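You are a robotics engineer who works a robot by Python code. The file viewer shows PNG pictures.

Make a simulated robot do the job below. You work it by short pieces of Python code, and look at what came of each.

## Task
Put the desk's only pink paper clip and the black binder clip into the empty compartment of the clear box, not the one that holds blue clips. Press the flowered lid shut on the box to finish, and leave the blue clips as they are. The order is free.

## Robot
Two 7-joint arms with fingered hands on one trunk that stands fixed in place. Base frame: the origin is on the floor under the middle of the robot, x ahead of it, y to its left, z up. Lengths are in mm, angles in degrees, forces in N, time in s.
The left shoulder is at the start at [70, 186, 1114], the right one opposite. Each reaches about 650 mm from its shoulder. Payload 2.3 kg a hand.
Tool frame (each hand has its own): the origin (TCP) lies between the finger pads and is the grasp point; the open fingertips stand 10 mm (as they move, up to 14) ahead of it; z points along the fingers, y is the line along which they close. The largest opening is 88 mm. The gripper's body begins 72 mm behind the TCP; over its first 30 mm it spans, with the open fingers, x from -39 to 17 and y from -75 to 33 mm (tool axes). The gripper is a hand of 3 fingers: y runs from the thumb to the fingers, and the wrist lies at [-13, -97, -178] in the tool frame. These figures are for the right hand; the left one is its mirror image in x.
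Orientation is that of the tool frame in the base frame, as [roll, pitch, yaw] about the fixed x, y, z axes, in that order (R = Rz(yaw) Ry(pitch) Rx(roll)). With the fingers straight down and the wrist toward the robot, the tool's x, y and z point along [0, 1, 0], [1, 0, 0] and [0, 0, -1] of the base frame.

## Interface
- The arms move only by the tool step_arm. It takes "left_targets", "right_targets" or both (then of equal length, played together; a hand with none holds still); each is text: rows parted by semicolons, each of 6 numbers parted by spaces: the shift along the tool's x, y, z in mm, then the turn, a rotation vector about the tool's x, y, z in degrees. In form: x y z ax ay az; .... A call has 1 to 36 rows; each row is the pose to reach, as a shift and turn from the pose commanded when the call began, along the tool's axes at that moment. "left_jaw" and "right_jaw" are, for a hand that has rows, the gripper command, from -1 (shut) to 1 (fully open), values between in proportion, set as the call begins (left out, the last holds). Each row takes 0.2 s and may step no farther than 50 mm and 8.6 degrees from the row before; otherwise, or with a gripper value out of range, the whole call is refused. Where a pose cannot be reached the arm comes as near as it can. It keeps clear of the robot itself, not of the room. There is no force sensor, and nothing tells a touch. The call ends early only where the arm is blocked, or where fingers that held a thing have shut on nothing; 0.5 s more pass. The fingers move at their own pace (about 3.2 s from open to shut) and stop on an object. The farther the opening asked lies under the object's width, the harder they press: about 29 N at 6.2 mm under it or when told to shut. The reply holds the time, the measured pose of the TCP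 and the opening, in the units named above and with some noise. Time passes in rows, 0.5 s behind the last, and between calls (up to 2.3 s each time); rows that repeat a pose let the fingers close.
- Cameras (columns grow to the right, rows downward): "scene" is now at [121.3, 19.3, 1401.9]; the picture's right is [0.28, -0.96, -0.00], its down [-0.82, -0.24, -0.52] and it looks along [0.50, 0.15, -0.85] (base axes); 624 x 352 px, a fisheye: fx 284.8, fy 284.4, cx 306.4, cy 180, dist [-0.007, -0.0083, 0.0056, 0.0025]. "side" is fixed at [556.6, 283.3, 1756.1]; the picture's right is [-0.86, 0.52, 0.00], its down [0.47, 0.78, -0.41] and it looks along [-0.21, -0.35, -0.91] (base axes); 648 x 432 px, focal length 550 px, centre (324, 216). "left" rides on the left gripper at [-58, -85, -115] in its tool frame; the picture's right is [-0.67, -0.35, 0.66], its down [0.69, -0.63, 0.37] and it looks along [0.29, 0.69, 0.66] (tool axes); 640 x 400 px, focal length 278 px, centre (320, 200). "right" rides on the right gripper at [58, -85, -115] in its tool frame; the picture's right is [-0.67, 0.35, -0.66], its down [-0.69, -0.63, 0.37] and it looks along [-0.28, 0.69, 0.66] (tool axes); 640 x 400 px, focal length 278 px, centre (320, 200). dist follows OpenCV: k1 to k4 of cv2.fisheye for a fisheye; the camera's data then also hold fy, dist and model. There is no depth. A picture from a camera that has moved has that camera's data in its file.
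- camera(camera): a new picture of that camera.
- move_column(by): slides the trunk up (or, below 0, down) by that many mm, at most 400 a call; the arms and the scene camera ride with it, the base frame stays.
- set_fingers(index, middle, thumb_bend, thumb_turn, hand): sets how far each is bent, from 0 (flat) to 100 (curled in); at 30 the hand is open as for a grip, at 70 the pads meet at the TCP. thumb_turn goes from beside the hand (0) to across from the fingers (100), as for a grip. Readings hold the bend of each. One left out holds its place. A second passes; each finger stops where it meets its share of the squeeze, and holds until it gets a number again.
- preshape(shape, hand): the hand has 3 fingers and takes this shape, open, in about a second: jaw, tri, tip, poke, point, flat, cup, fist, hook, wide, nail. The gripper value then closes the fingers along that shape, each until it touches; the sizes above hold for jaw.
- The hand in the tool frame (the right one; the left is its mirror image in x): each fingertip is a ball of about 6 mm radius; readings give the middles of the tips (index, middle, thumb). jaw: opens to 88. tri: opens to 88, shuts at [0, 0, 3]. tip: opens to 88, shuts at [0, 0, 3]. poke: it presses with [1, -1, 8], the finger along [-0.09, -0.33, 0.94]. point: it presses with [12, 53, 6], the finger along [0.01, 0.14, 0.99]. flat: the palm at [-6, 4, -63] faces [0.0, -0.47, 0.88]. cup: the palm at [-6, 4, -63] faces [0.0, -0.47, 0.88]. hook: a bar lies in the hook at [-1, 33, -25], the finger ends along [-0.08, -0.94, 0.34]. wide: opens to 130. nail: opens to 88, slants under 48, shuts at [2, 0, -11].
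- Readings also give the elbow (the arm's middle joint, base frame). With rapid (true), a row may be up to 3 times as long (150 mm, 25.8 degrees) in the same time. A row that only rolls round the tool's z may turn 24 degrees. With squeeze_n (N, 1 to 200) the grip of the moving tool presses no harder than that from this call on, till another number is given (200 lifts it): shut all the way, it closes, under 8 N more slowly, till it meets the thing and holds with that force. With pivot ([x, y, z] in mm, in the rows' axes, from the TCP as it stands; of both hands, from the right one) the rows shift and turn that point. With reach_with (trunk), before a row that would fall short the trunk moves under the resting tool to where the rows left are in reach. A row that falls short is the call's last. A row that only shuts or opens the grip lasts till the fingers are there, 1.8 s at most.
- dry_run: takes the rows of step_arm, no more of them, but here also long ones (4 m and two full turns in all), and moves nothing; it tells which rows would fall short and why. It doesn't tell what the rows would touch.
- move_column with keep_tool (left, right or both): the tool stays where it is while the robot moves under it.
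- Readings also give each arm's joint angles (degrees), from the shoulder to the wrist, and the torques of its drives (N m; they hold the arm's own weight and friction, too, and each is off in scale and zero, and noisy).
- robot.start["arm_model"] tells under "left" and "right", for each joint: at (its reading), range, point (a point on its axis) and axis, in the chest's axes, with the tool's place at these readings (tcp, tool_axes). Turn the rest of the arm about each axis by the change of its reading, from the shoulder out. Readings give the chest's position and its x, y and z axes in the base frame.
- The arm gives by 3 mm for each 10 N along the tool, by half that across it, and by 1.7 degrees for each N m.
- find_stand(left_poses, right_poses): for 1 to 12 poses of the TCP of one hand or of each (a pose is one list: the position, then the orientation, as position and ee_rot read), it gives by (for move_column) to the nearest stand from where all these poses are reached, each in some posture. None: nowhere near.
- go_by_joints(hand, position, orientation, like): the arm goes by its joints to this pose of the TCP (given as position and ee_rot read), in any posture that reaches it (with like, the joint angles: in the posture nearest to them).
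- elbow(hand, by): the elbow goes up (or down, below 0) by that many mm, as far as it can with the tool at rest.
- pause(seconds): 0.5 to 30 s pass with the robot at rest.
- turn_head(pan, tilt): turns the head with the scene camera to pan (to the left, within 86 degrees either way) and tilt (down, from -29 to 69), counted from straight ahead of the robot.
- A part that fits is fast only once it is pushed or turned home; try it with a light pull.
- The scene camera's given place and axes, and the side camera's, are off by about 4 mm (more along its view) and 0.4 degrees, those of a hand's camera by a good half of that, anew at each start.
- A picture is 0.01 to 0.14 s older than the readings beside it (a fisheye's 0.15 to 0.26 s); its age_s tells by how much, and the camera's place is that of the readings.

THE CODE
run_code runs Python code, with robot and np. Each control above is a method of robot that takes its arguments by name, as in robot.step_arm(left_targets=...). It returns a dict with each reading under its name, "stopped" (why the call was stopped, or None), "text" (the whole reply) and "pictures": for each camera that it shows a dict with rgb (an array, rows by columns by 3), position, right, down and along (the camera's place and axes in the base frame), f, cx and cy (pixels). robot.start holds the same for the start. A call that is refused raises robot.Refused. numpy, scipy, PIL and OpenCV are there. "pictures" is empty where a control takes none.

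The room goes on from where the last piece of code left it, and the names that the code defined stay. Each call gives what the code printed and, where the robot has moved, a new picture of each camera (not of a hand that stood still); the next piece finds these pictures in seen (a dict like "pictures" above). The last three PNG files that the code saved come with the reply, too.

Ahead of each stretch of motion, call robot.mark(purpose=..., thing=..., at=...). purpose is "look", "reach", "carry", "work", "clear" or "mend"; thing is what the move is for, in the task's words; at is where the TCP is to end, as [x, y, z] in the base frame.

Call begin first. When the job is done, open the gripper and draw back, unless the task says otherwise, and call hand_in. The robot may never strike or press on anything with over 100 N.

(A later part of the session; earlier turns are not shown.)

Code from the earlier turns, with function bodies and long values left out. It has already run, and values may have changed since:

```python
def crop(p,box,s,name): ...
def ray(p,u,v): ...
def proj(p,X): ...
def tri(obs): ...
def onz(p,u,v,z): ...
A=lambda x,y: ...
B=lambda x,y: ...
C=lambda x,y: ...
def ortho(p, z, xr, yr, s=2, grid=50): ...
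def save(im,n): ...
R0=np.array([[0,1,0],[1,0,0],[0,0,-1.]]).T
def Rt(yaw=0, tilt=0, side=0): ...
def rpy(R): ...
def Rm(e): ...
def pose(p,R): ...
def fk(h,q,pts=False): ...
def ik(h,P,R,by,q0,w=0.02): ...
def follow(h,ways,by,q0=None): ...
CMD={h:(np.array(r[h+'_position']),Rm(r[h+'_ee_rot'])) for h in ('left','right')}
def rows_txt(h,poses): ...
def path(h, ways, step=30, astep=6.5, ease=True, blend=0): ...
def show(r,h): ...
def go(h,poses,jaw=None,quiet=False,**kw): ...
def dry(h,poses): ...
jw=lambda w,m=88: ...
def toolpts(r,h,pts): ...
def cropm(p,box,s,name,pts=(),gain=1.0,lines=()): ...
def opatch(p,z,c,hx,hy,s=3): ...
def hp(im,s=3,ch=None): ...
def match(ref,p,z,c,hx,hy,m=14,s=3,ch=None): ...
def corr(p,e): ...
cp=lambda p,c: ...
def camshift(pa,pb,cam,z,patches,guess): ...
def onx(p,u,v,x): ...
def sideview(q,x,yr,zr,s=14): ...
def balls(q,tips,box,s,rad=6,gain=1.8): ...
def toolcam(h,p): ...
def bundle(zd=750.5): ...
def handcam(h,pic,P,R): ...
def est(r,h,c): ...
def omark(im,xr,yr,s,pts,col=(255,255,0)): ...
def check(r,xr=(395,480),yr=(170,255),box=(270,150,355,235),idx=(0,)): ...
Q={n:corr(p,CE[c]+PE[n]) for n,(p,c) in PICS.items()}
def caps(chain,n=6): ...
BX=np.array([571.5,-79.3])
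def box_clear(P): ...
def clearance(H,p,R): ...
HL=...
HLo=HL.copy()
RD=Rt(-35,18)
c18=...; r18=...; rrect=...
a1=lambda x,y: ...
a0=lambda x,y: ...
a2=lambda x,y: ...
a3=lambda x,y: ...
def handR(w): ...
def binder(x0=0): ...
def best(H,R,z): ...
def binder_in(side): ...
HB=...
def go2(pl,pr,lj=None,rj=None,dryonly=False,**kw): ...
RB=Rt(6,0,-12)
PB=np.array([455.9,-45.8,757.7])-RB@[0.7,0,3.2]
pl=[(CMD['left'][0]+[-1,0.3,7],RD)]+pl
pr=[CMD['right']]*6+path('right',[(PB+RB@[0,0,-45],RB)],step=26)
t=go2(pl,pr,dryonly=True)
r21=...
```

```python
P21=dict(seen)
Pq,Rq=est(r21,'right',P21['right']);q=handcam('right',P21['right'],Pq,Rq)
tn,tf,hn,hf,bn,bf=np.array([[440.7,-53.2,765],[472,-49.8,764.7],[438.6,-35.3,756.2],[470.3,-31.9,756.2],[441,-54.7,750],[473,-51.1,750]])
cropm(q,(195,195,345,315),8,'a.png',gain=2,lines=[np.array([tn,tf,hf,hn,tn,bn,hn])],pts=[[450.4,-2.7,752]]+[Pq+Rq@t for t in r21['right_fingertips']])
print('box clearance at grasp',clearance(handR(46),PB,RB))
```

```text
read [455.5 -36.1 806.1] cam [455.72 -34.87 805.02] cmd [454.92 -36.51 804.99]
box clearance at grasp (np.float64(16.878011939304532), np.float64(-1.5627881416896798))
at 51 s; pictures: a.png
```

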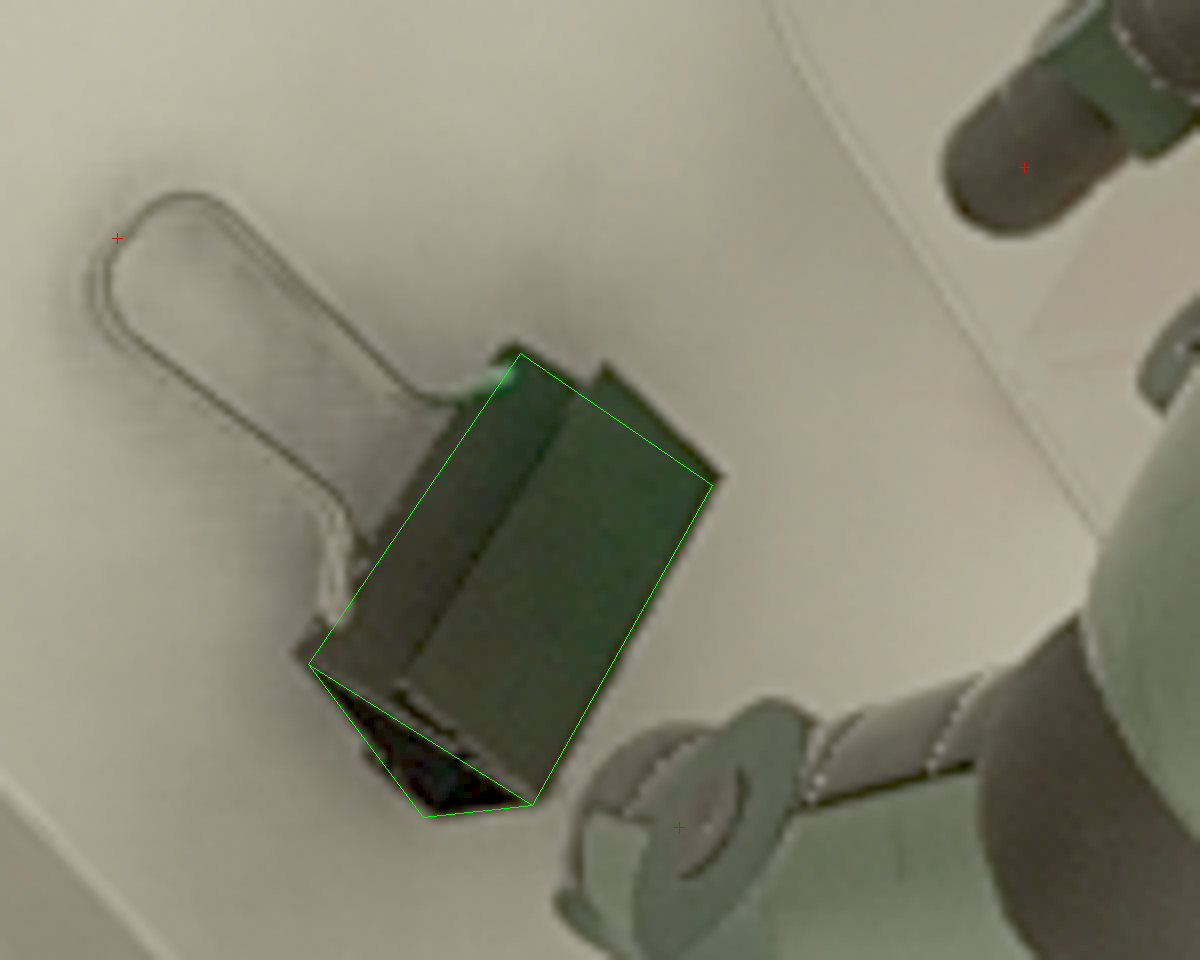

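```python
CMD['right']=((Pq*2+CMD['right'][0])/3,Rq)
PB=np.array([456.0,-46.3,757.8])-RB@[0.3,0,3.1]
r22=go('right',path('right',[(PB,RB)],step=14),quiet=True)
show(r22,'right')
r22=go('right',[(PB,RB)],jaw=-1,squeeze_n=8)
c=robot.camera(camera='right')['pictures']['right']
cropm(c,(225,185,375,305),8,'a.png',gain=2);
```

```text
stopped: None t 52.4
  position [455.1, -47.5, 760.5]
  ee_rot [179.9, 12.3, 96.1]
  grip_width 45.4
  bend [49.0, 93.0, 49.0, 100.0]
  fingertips [[-0.2, 29.1, 2.9], [-6.9, -3.7, -39.5], [0.2, -29.4, 3.0]]
  joint angles [118.5, 7.7, 51.0, 99.5, 71.0, 59.0, -90.8]
  joint torques [6.11, 1.14, 2.06, -1.41, -0.39, -0.02, 0.13]
  elbow [280.4, -199.0, 1052.9]
  chest [5.7, 2.5, 955.0]  cmd [455.96 -45.95 760.89]
stopped: None t 53.9
  position [455.2, -47.6, 760.6]
  ee_rot [179.9, 12.3, 96.1]
  grip_width 28.7
  bend [58.0, 97.0, 56.0, 100.0]
  fingertips [[-0.4, 18.7, 3.7], [-6.2, -2.1, -44.2], [0.2, -19.6, 1.8]]
  joint angles [118.5, 7.7, 51.0, 99.5, 71.0, 59.0, -90.8]
  joint torques [6.83, 0.68, 2.31, -1.18, -0.33, 0.07, 0.09]
  elbow [280.4, -199.0, 1052.9]
  chest [5.6, 2.4, 955.0]  cmd [455.96 -45.95 760.89]
at 54 s; pictures: scene, right, side, a.png
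```

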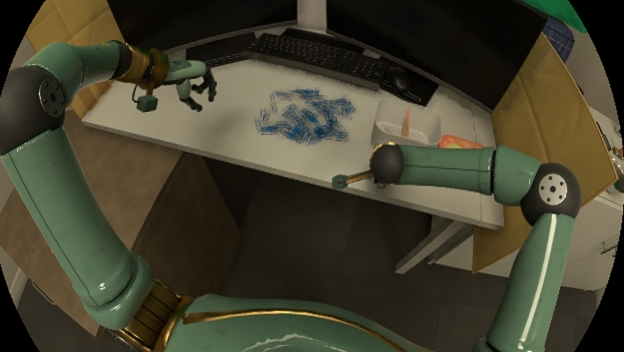

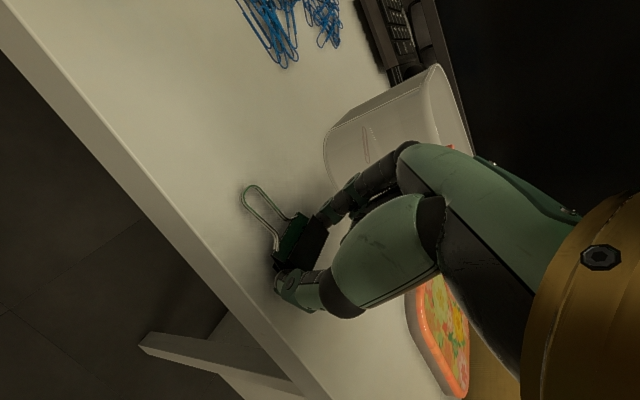

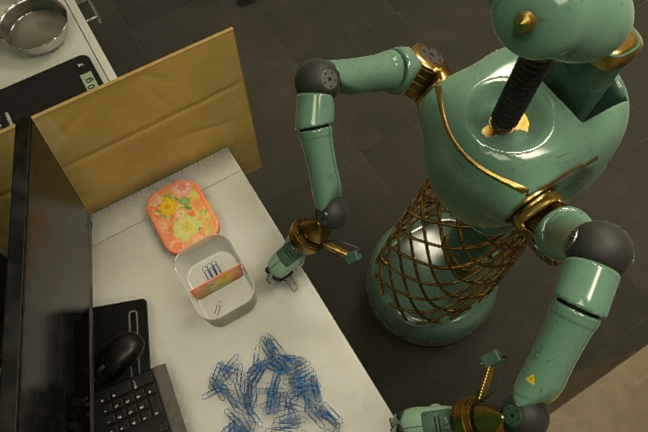

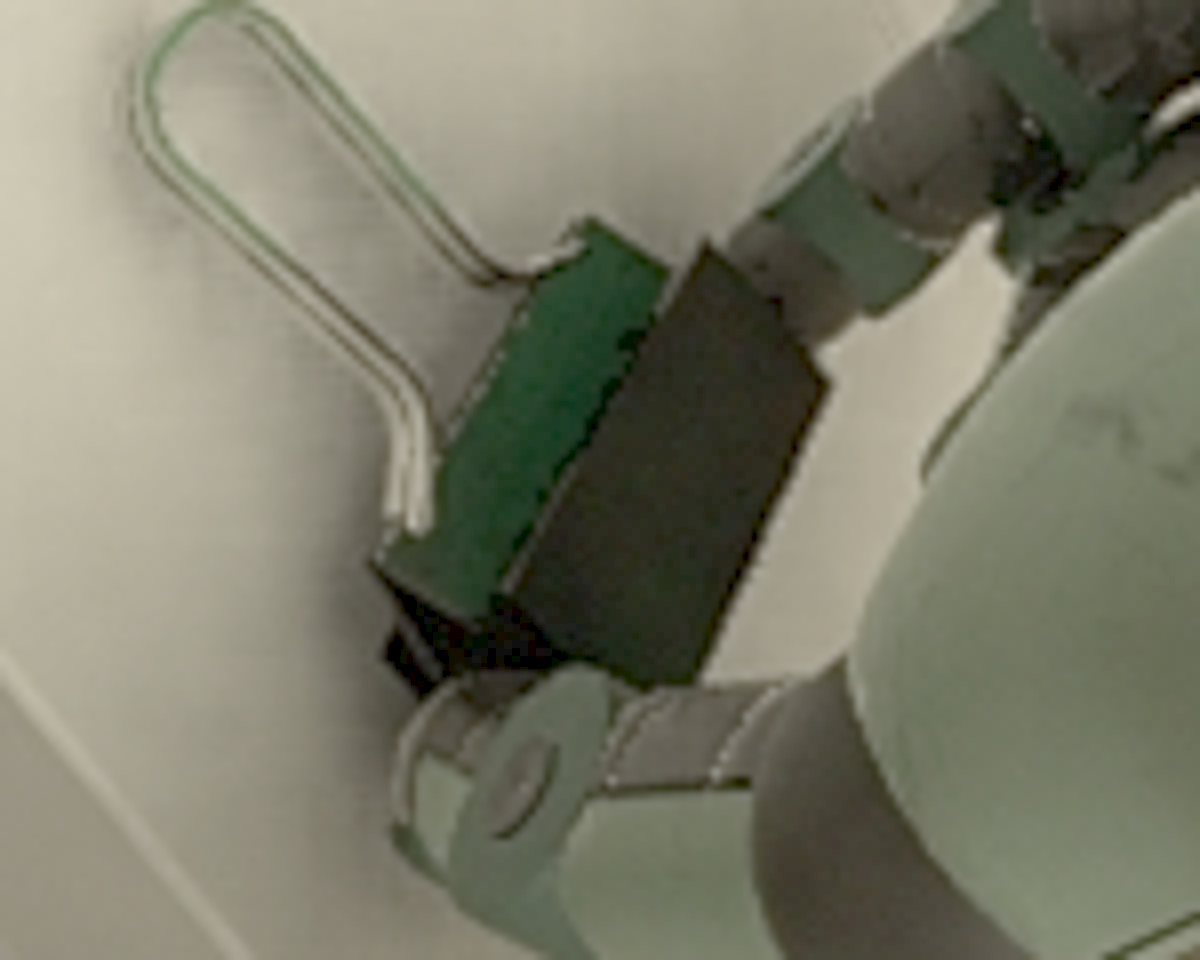

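```python
c22=c
CMD['right']=(np.array([455.4,-47.0,760.6]),Rm(r22['right_ee_rot']))
RE=Rt(12,5,-12);PE_=np.array([574,-60.5,767.]);PUp=np.array([569,-52,848.])
HB=np.vstack([handR(42),binder_in(-12)]);HBc=np.vstack([handR(30),binder_in(-12)])
ps=path('right',[([458,-46,850],Rt(8,2,-12)),([520,-48,858],Rt(10,4,-12)),(PUp,RE)],step=22,blend=2)
print(len(ps),[round(clearance(HBc,a,b)[0]) for a,b in ps],[round(clearance(HBc,PUp+(PE_-PUp)*f,RE)[0],1) for f in np.linspace(0,1,7)])
t=robot.dry_run(right_targets=rows_txt('right',ps+[(PE_,RE)]))['text'];print(t)
if t.startswith('every'):
    robot.mark(purpose='carry',thing='black binder clip',at=[574,-60,767])
    r23=go('right',ps)
    c23=robot.camera(camera='right')['pictures']['right']
    Pq,Rq=est(r23,'right',c23);q=handcam('right',c23,Pq,Rq)
    cropm(q,(130,100,520,400),3,'a.png',lines=[rrect(BX,54,73,30,827),np.array([[521,-79.3,815],[622,-79.3,815]])],gain=1.5)
```

```text
12 [21, 20, 21, 24, 27, 23, 19, 19, 16, 14, 12, 11] [np.float64(10.9), np.float64(1.2), np.float64(1.7), np.float64(2.4), np.float64(3.1), np.float64(3.9), np.float64(4.6)]
every row is in reach
right fingertips at the last pose, as now bent (base frame): [[593.0, -57.0, 766.0], [566.0, -60.0, 811.0], [555.0, -65.0, 764.0]]
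stopped: None t 56.8
  position [569.6, -52.1, 848.5]
  ee_rot [174.6, 12.1, 101.0]
  grip_width 28.5
  bend [58.0, 100.0, 57.0, 100.0]
  fingertips [[-0.4, 18.7, 3.7], [-6.9, -1.9, -48.7], [0.2, -19.6, 1.8]]
  joint angles [114.5, 4.8, 58.6, 58.7, 88.0, 53.3, -135.8]
  joint torques [7.66, 0.52, 2.37, -1.31, -0.24, -0.29, 0.11]
  elbow [285.5, -186.4, 1039.4]
  chest [6.0, 2.3, 955.0]  cmd [569. -52. 848.]
read [569.6 -52.1 848.5] cam [569.58 -52.26 849.71] cmd [569. -52. 848.]
at 57 s; pictures: scene, right, side, a.png
```

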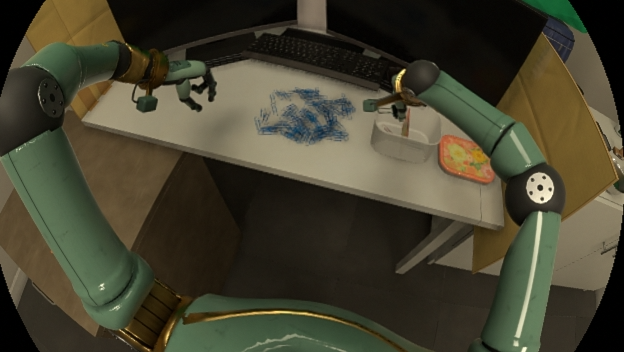

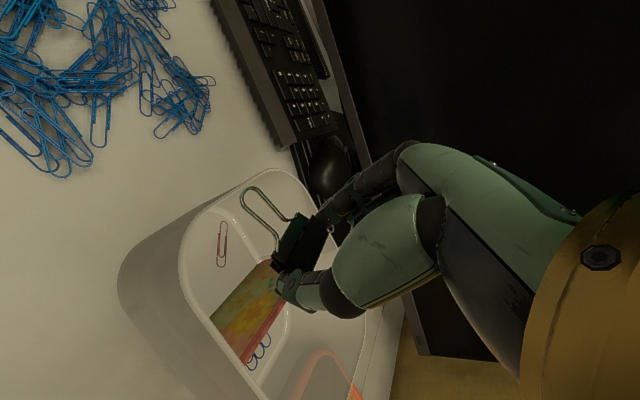

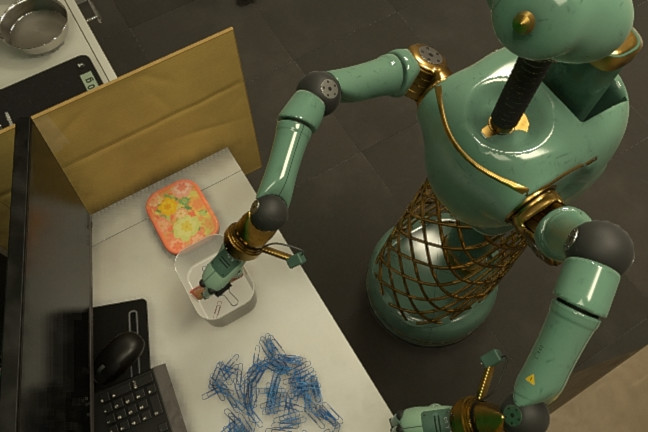

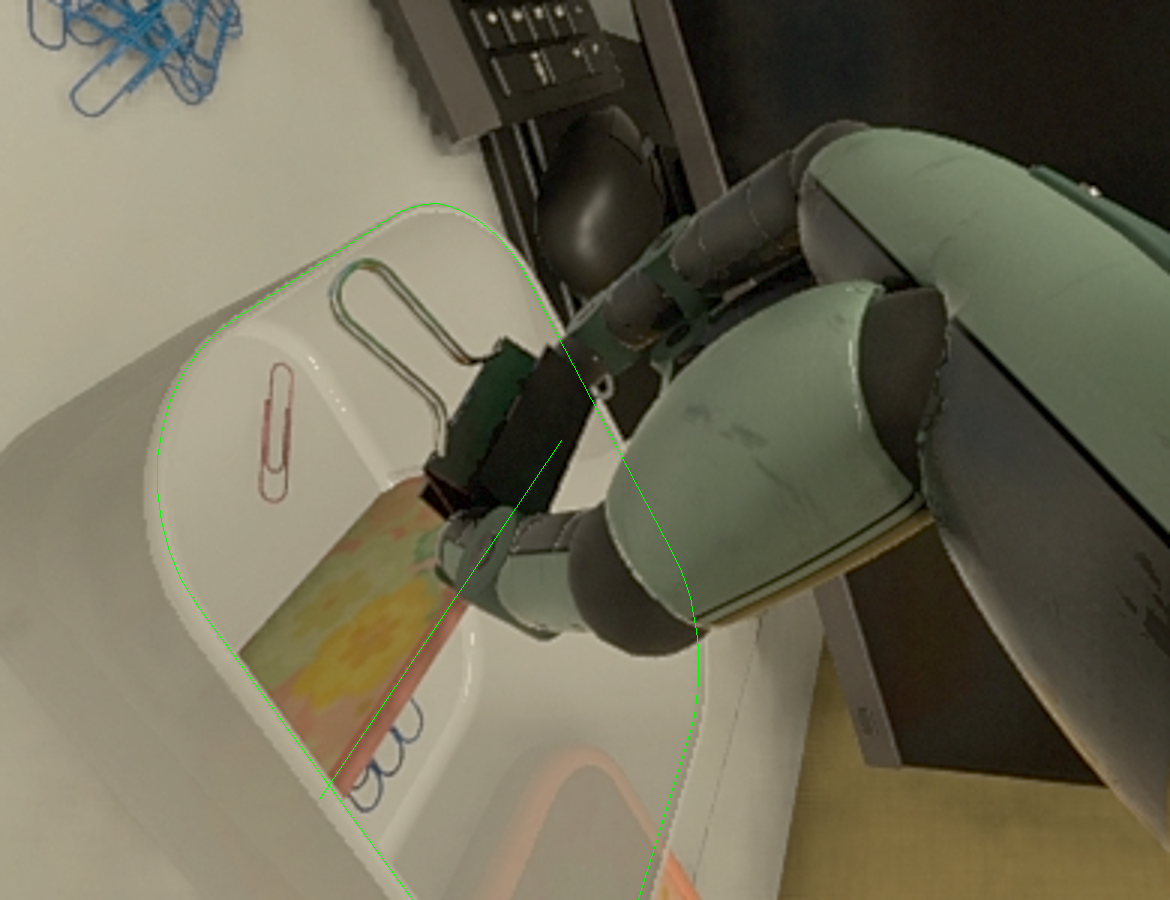

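```python
CMD['right']=(Pq,Rq);q23=q
ps=path('right',[([571.5,-60,834],RE),([573,-60.5,766],RE)],step=13,blend=0.7)
print([round(clearance(HBc,a,b)[0],1) for a,b in ps])
r24=go('right',ps)
c24=robot.camera(camera='right')['pictures']['right'];cd=robot.camera(camera='side')['pictures']['side']
Pq,Rq=est(r24,'right',c24);print(clearance(HB,Pq,Rq))
save(np.hstack([cropm(c24,(180,140,400,360),3,None,gain=1.4),cropm(cd,(160,225,270,335),6,None,gain=1.2)]),'a.png')
```

```text
[np.float64(8.4), np.float64(7.0), np.float64(7.0), np.float64(6.5), np.float64(6.0), np.float64(5.5), np.float64(5.0), np.float64(4.7), np.float64(4.5)]
stopped: None t 59.6
  position [571.6, -60.1, 764.9]
  ee_rot [175.0, 12.1, 101.0]
  grip_width 28.5
  bend [58.0, 100.0, 57.0, 100.0]
  fingertips [[-0.4, 18.7, 3.7], [-6.9, -1.9, -48.7], [0.2, -19.6, 1.8]]
  joint angles [105.5, 4.8, 52.1, 61.0, 78.3, 44.5, -124.9]
  joint torques [8.33, 0.79, 2.04, -1.54, -0.28, -0.16, 0.1]
  elbow [295.0, -188.2, 1003.0]
  chest [5.4, 0.7, 953.7]  cmd [573.  -60.5 766. ]
read [571.6 -60.1 764.9] cam [571.68 -59.04 765.46] cmd [573.  -60.5 766. ]
(np.float64(1.9377673356531648), np.float64(0.32475857092265414))
at 60 s; pictures: scene, right, side, a.png
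```

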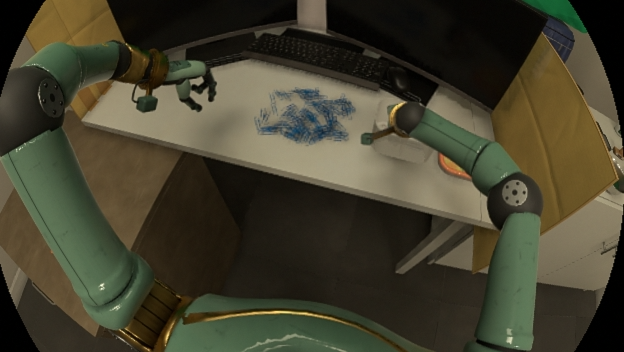

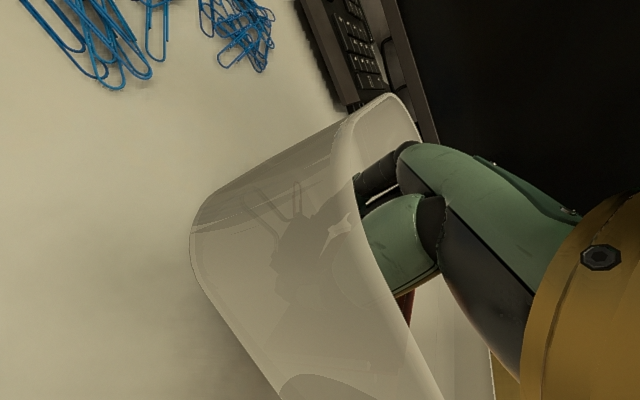

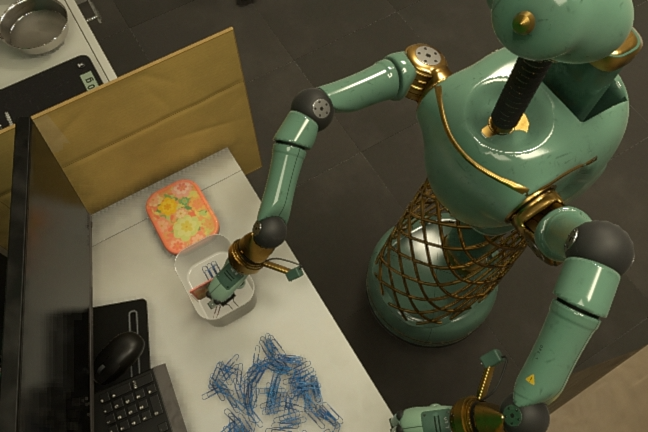

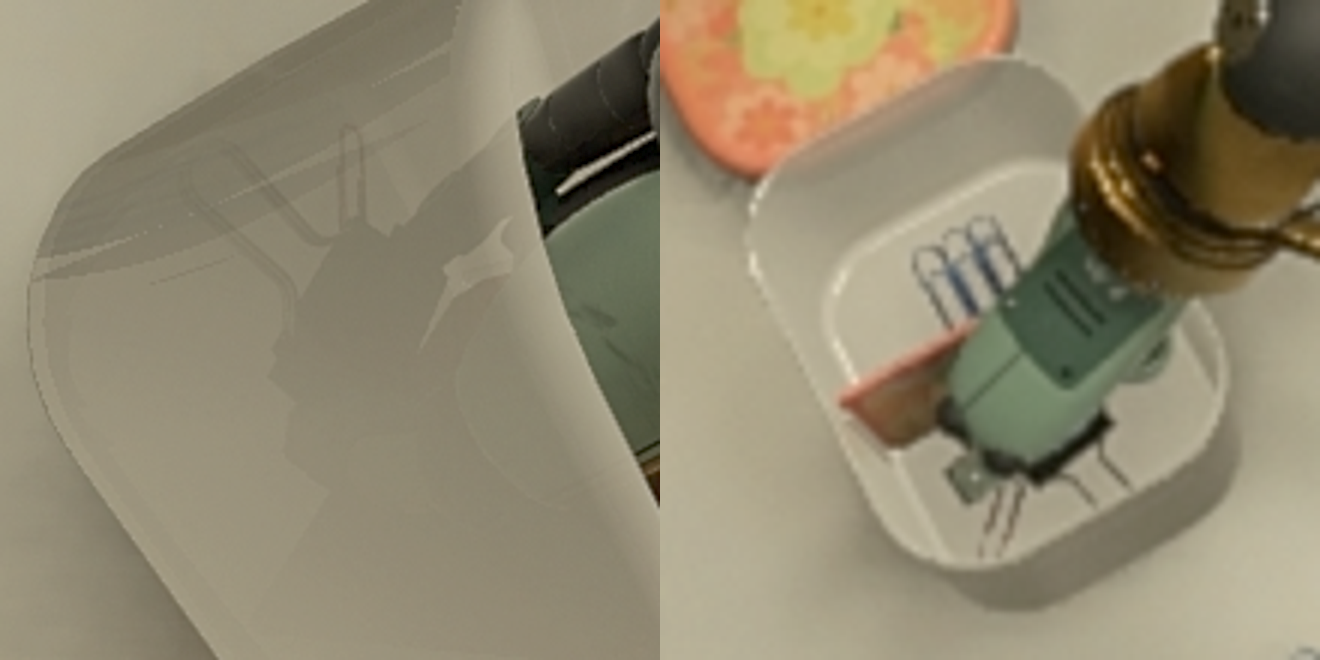

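```python
robot.mark(purpose='clear',thing='black binder clip',at=[570,-58,850])
r25=go('right',[CMD['right']],jaw=jw(39))
Pq18,Rq18=est(r18,'left',c18);q18=handcam('left',c18,Pq18,Rq18)
xr,yr=(500,650),(-345,-160)
z=765
save(np.vstack([np.hstack([ortho(p_,z,xr,yr,s=4,grid=10) for p_ in ns]) for ns in ((Q['sd'],Q['r0']),(Q['r1'],q18))]),'a.png')
save(np.vstack([cropm(q18,(430,0,640,180),6,None,gain=1.4)]),'b.png')
save(np.hstack([cropm(P21['right'],(360,270,450,400),7,None,gain=1.4),cropm(c22,(390,270,480,400),7,None,gain=1.4)]),'c.png')
```

```text
stopped: None t 60.9
  position [571.7, -60.2, 765.0]
  ee_rot [175.0, 12.1, 101.0]
  grip_width 38.8
  bend [52.0, 94.0, 52.0, 100.0]
  fingertips [[0.4, 25.4, 3.0], [-6.6, -2.9, -40.7], [0.5, -25.7, 2.4]]
  joint angles [105.5, 4.8, 52.1, 60.9, 78.3, 44.5, -125.0]
  joint torques [7.94, 0.39, 2.11, -1.44, -0.27, -0.18, 0.09]
  elbow [295.0, -188.2, 1003.0]
  chest [5.3, 0.7, 953.7]  cmd [573.  -60.5 766. ]
read [579.6 -47.9 851.2] cam [578.8  -49.41 850.65] cmd [430. 300. 900.]
at 61 s; pictures: scene, right, side, a.png, b.png, c.png
```

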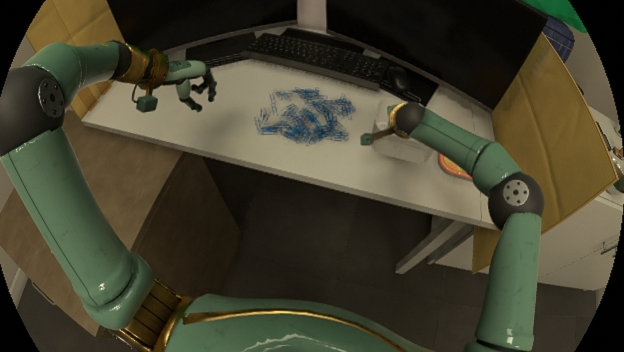

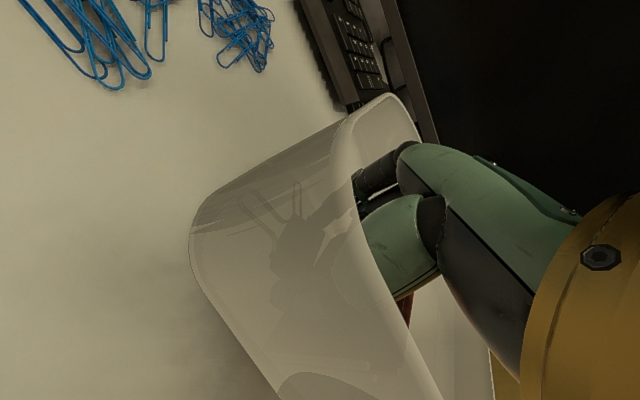

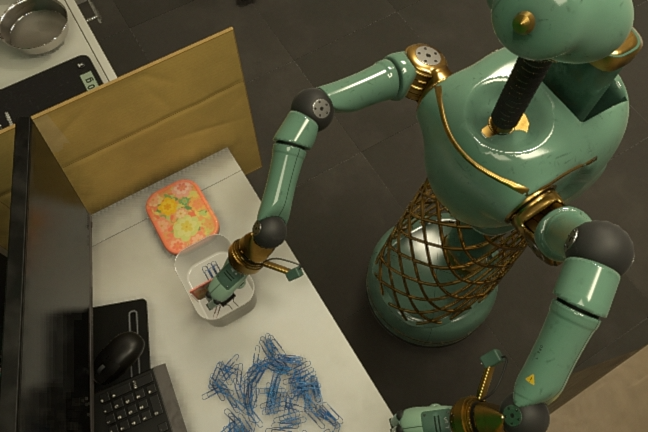

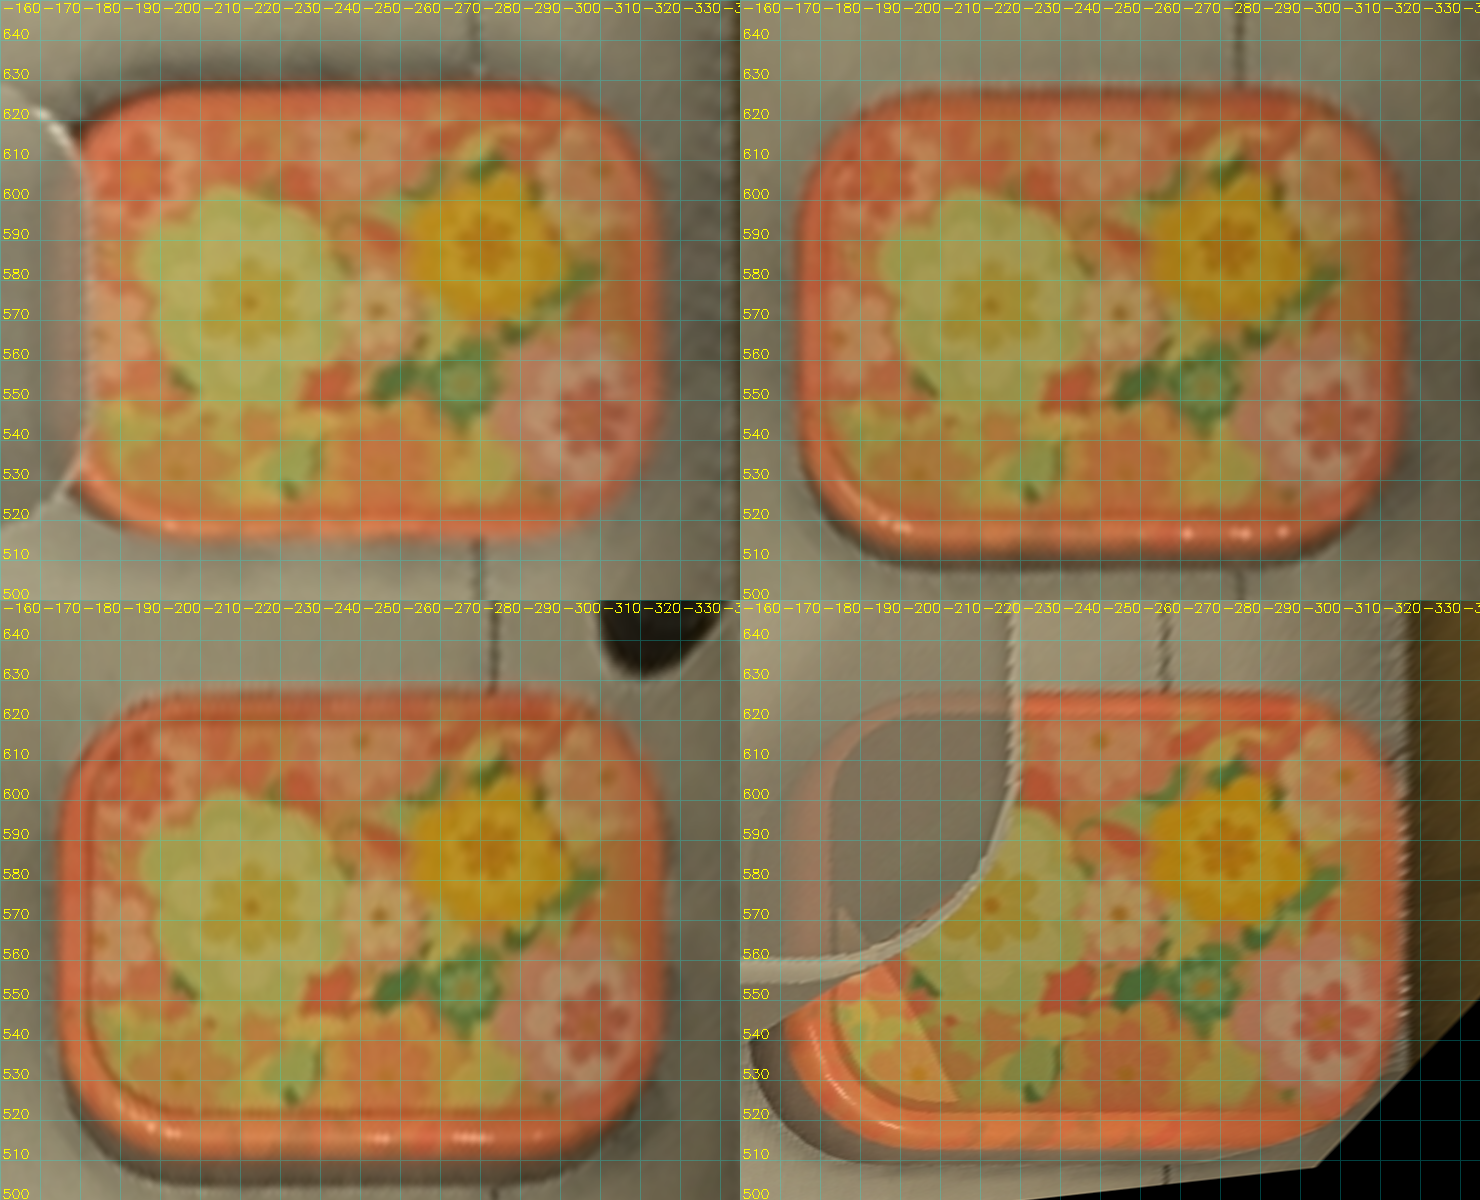

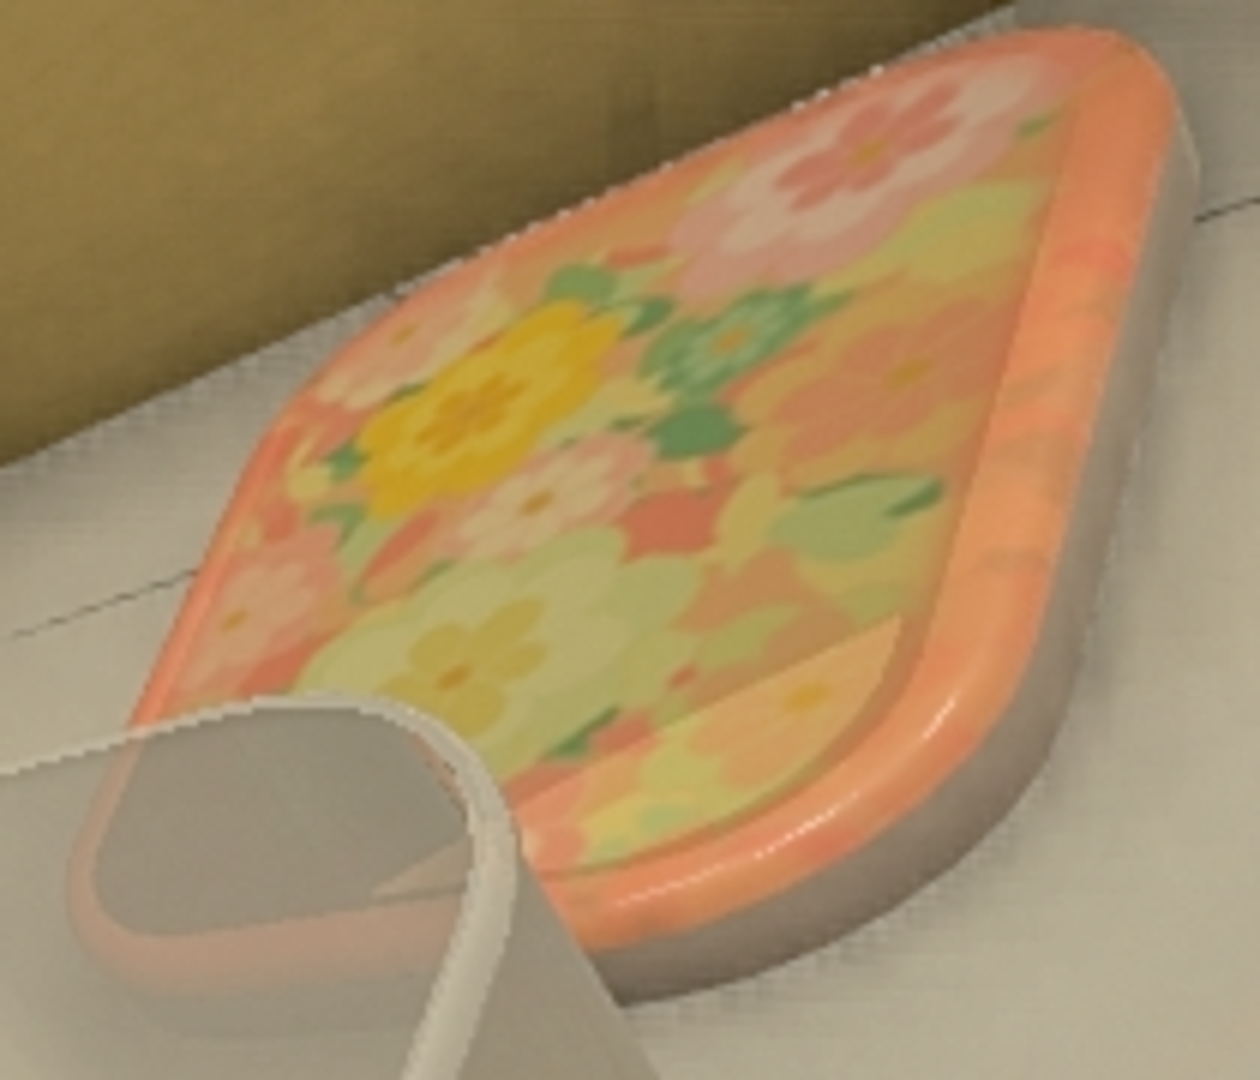

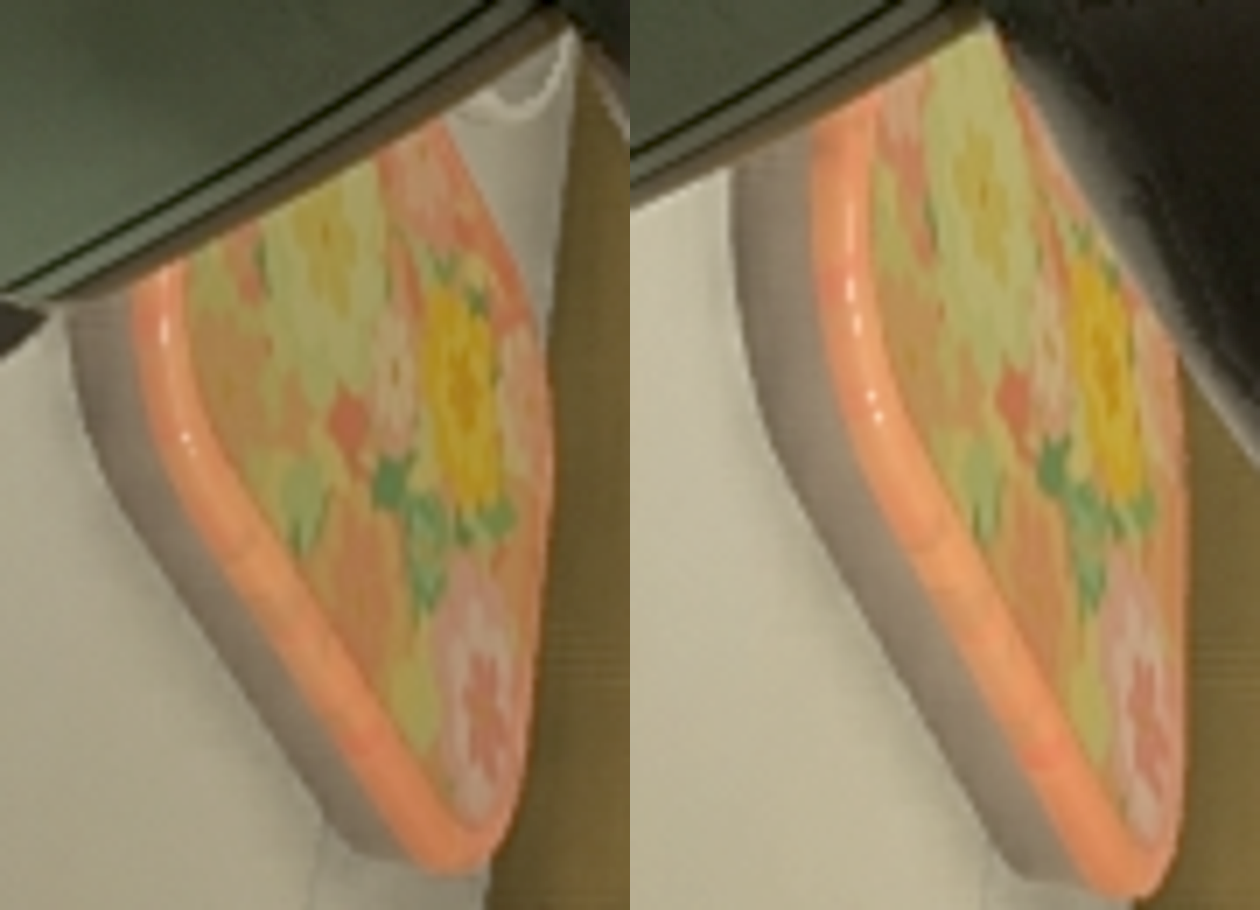

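```python
CMD['right']=(np.array([571.7,-60,765.1]),Rm(r25['right_ee_rot']))
RL0=Rt(0,0,0)
ps=path('right',[([570,-56,848],RE),([570,-150,862],Rt(5,2,-4)),([571,-249,830],RL0)],step=26,blend=1.2)
HO=handR(40)
print(len(ps),[round(clearance(HO,a,b)[0],1) for a,b in ps])
t=robot.dry_run(right_targets=rows_txt('right',ps+[([571,-249,755],RL0),([571,-249,850],RL0),([571.5,-79,850],RL0),([571.5,-79,820],RL0)]))['text'];print(t)
Pq,Rq=est(r22,'right',c22);q22=handcam('right',c22,Pq,Rq)
Pq,Rq=est(r21,'right',P21['right']);q21=handcam('right',P21['right'],Pq,Rq)
xr,yr=(495,600),(-345,-160)
save(np.vstack([np.hstack([ortho(p_,z,xr,yr,s=4,grid=10) for z in (750,760)]) for p_ in (Q['r1'],q18,q22)]),'a.png')
```

```text
13 [np.float64(2.9), np.float64(5.4), np.float64(10.3), np.float64(20.2), np.float64(25.4), np.float64(27.8), np.float64(24.3), np.float64(21.6), np.float64(28.6), np.float64(46.9), np.float64(69.2), np.float64(83.2), np.float64(89.8)]
every row is in reach
right fingertips at the last pose, as now bent (base frame): [[596.0, -80.0, 817.0], [568.0, -87.0, 861.0], [545.0, -80.0, 818.0]]
read [455.2 -47.6 760.6] cam [454.16 -47.43 761.1 ] cmd [571.7 -60.  765.1]
read [455.5 -36.1 806.1] cam [455.72 -34.87 805.02] cmd [571.7 -60.  765.1]
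at 61 s; pictures: scene, side, a.png
```

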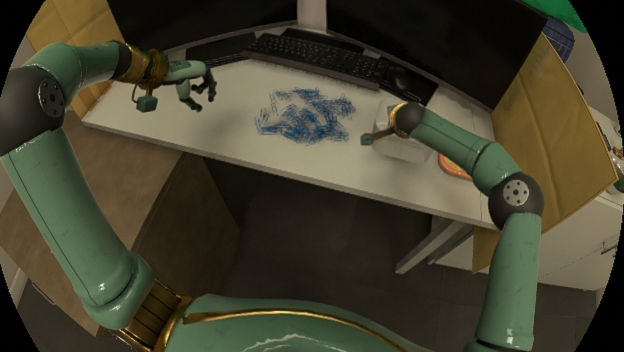

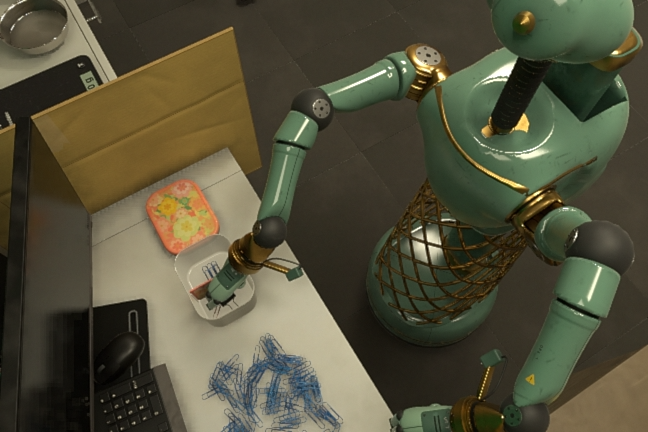

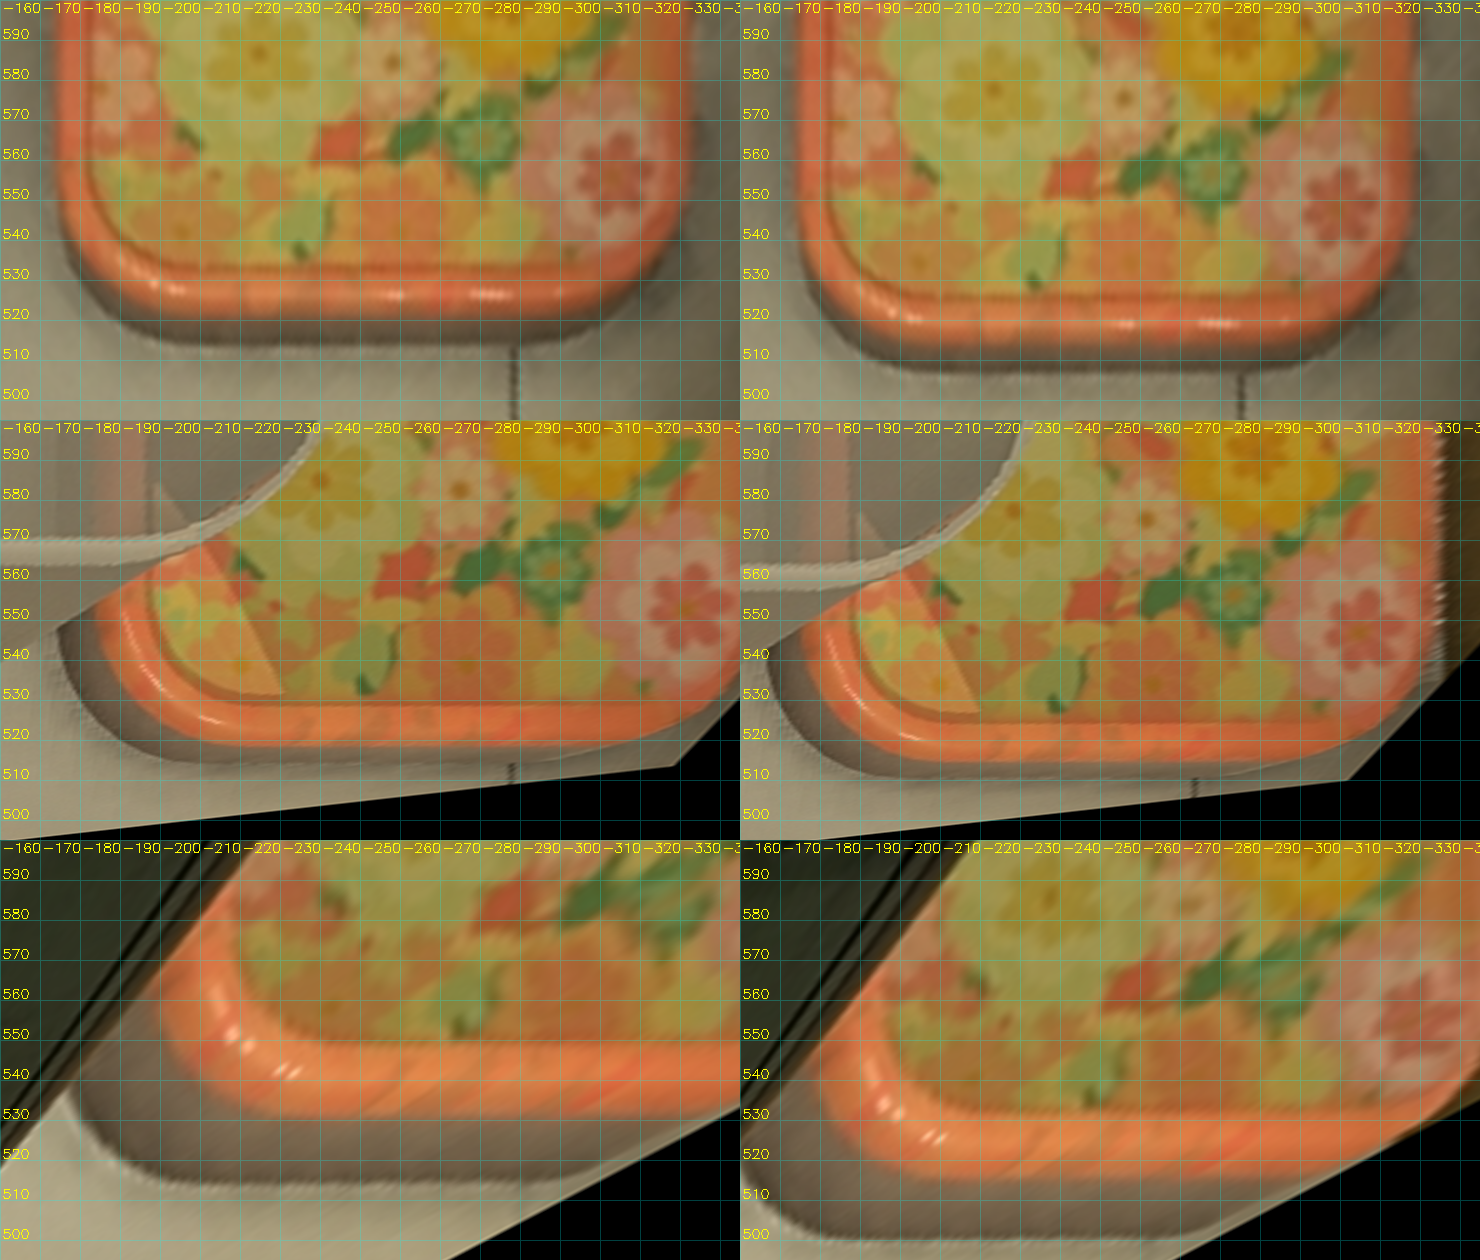

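```python
ps=path('right',[([570,-56,848],RE),([570,-150,858],Rt(5,2,-4)),([571,-248.5,805],RL0)],step=26,blend=1.2)
print([round(clearance(HO,a,b)[0],1) for a,b in ps])
robot.mark(purpose='reach',thing='flowered lid',at=[571,-249,752])
r26=go('right',ps,quiet=True)
r26=robot.preshape(shape='wide',hand='right');show(r26,'right')
c26=robot.camera(camera='right')['pictures']['right'];cd=robot.camera(camera='side')['pictures']['side']
Pq,Rq=est(r26,'right',c26);q=handcam('right',c26,Pq,Rq)
t=[Pq+Rq@v for v in r26['right_fingertips']];print(t)
xr,yr=(490,655),(-345,-160)
save(np.hstack([omark(ortho(q,765,xr,yr,s=4,grid=10),xr,yr,4,t),cropm(cd,(160,225,270,335),6,None,gain=1.2)]),'a.png')
```

```text
[np.float64(2.8), np.float64(5.0), np.float64(9.4), np.float64(18.7), np.float64(22.5), np.float64(25.8), np.float64(25.2), np.float64(17.1), np.float64(16.7), np.float64(29.9), np.float64(49.2), np.float64(68.4), np.float64(78.9), np.float64(84.5)]
stopped: None t 65.8
  position [570.2, -251.1, 804.7]
  ee_rot [179.7, -0.4, 90.1]
  grip_width 128.5
  bend [14.0, 17.0, 0.0, 100.0]
  fingertips [[4.8, 68.6, -11.7], [-8.8, 67.8, -10.1], [-0.4, -69.6, -10.6]]
  joint angles [107.8, 36.4, 61.0, 58.6, 98.0, 47.0, -156.6]
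  joint torques [7.71, -0.55, 2.6, -0.9, -0.1, -0.43, 0.1]
  elbow [258.8, -305.8, 1003.1]
  chest [6.1, 0.0, 954.4]  cmd [ 571.  -248.5  805. ]
read [ 570.2 -251.1  804.7] cam [ 571.   -250.05  807.04] cmd [ 571.  -248.5  805. ]
[array([ 639.13, -245.74,  817.96]), array([ 638.36, -259.33,  816.26]), array([ 500.95, -251.17,  816.1 ])]
at 66 s; pictures: scene, right, side, a.png
```

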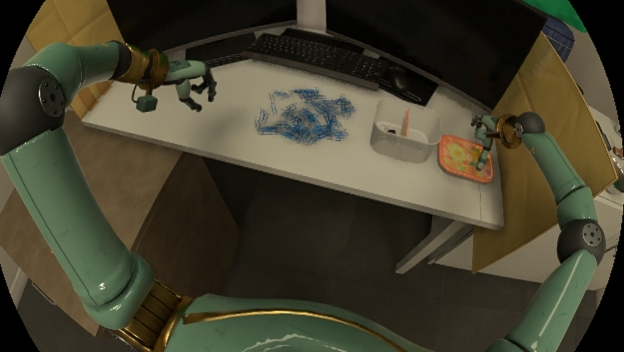

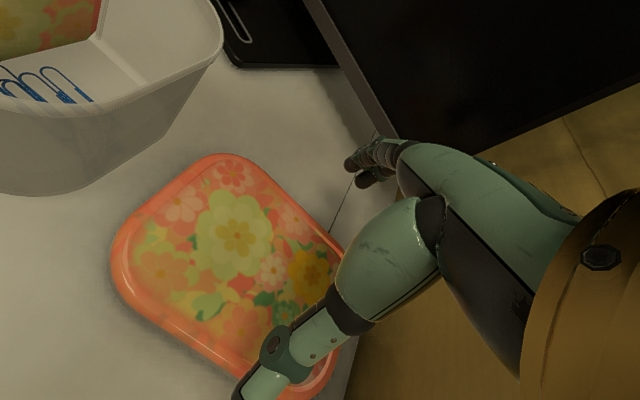

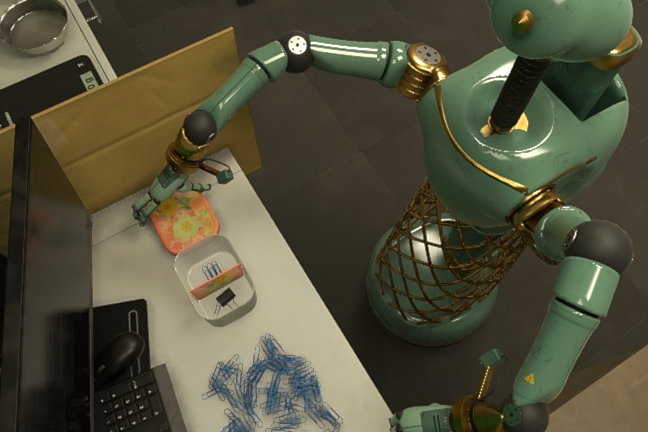

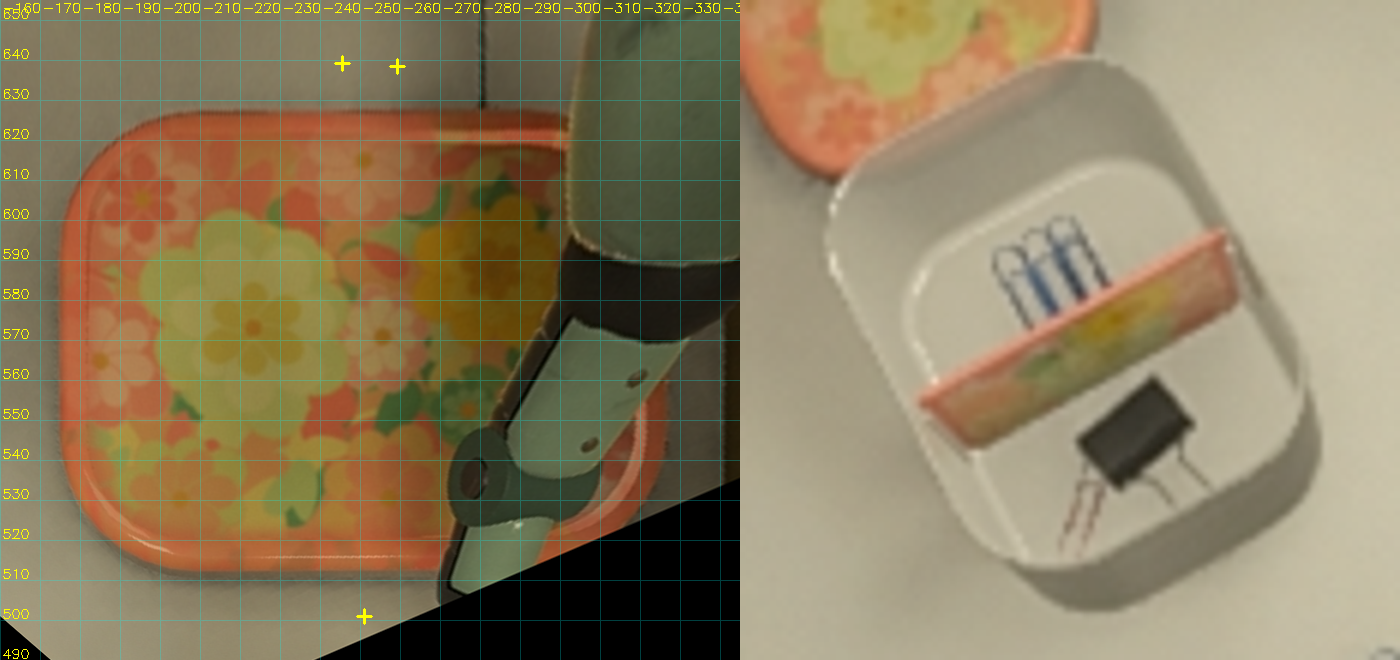

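```python
q26=q
tq=cp(toolcam('right',c26),'right')
print('thumb IP',onx(tq,274,344,7))
CMD['right']=(np.array([570.6,-250.6,805.5]),Rq)
PLg=np.array([571.3,-249.8,753.6])
r27=go('right',path('right',[(PLg,RL0)],step=15))
r28=go('right',[(PLg,RL0)],jaw=-1,squeeze_n=10)
c28=robot.camera(camera='right')['pictures']['right'];cs=robot.camera(camera='scene')['pictures']['scene'];cd=robot.camera(camera='side')['pictures']['side']
Pq,Rq=est(r28,'right',c28);q28=handcam('right',c28,Pq,Rq)
t=[Pq+Rq@v for v in r28['right_fingertips']];print(t)
save(np.hstack([omark(ortho(q28,765,xr,yr,s=4,grid=10),xr,yr,4,t),cropm(cd,(130,150,240,260),6,None,gain=1.2)]),'a.png')
```

```text
thumb IP [  7.   -55.38 -22.83]
stopped: None t 67.3
  position [570.7, -249.1, 753.3]
  ee_rot [-179.6, 0.4, 89.5]
  grip_width 129.7
  bend [14.0, 15.0, 0.0, 100.0]
  fingertips [[4.7, 69.5, -12.1], [-8.6, 71.4, -11.8], [0.0, -70.7, -12.6]]
  joint angles [101.4, 35.1, 58.6, 58.3, 94.6, 40.2, -152.5]
  joint torques [8.13, -0.13, 2.36, -0.81, -0.17, -0.41, 0.13]
  elbow [267.4, -301.3, 981.1]
  chest [6.3, 0.0, 954.4]  cmd [ 571.3 -249.8  753.6]
stopped: None t 69.6
  position [570.0, -248.3, 756.6]
  ee_rot [179.9, 0.3, 89.6]
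  grip_width 114.1
  bend [23.0, 25.0, 0.0, 100.0]
  fingertips [[4.4, 59.8, -5.2], [-9.8, 56.9, 0.6], [-0.4, -67.7, -9.2]]
  joint angles [101.6, 35.1, 58.7, 58.1, 94.6, 40.1, -152.6]
  joint torques [4.42, -0.57, 1.34, -0.52, 0.16, 0.44, 0.02]
  elbow [266.2, -299.5, 980.9]
  chest [3.6, 1.3, 954.2]  cmd [ 571.3 -249.8  753.6]
read [ 570.  -248.3  756.6] cam [ 571.09 -247.89  757.36] cmd [ 571.3 -249.8  753.6]
[array([ 630.36, -244.09,  762.26]), array([ 627.37, -258.3 ,  756.53]), array([ 502.83, -247.98,  766.06])]
at 70 s; pictures: scene, right, side, a.png
```

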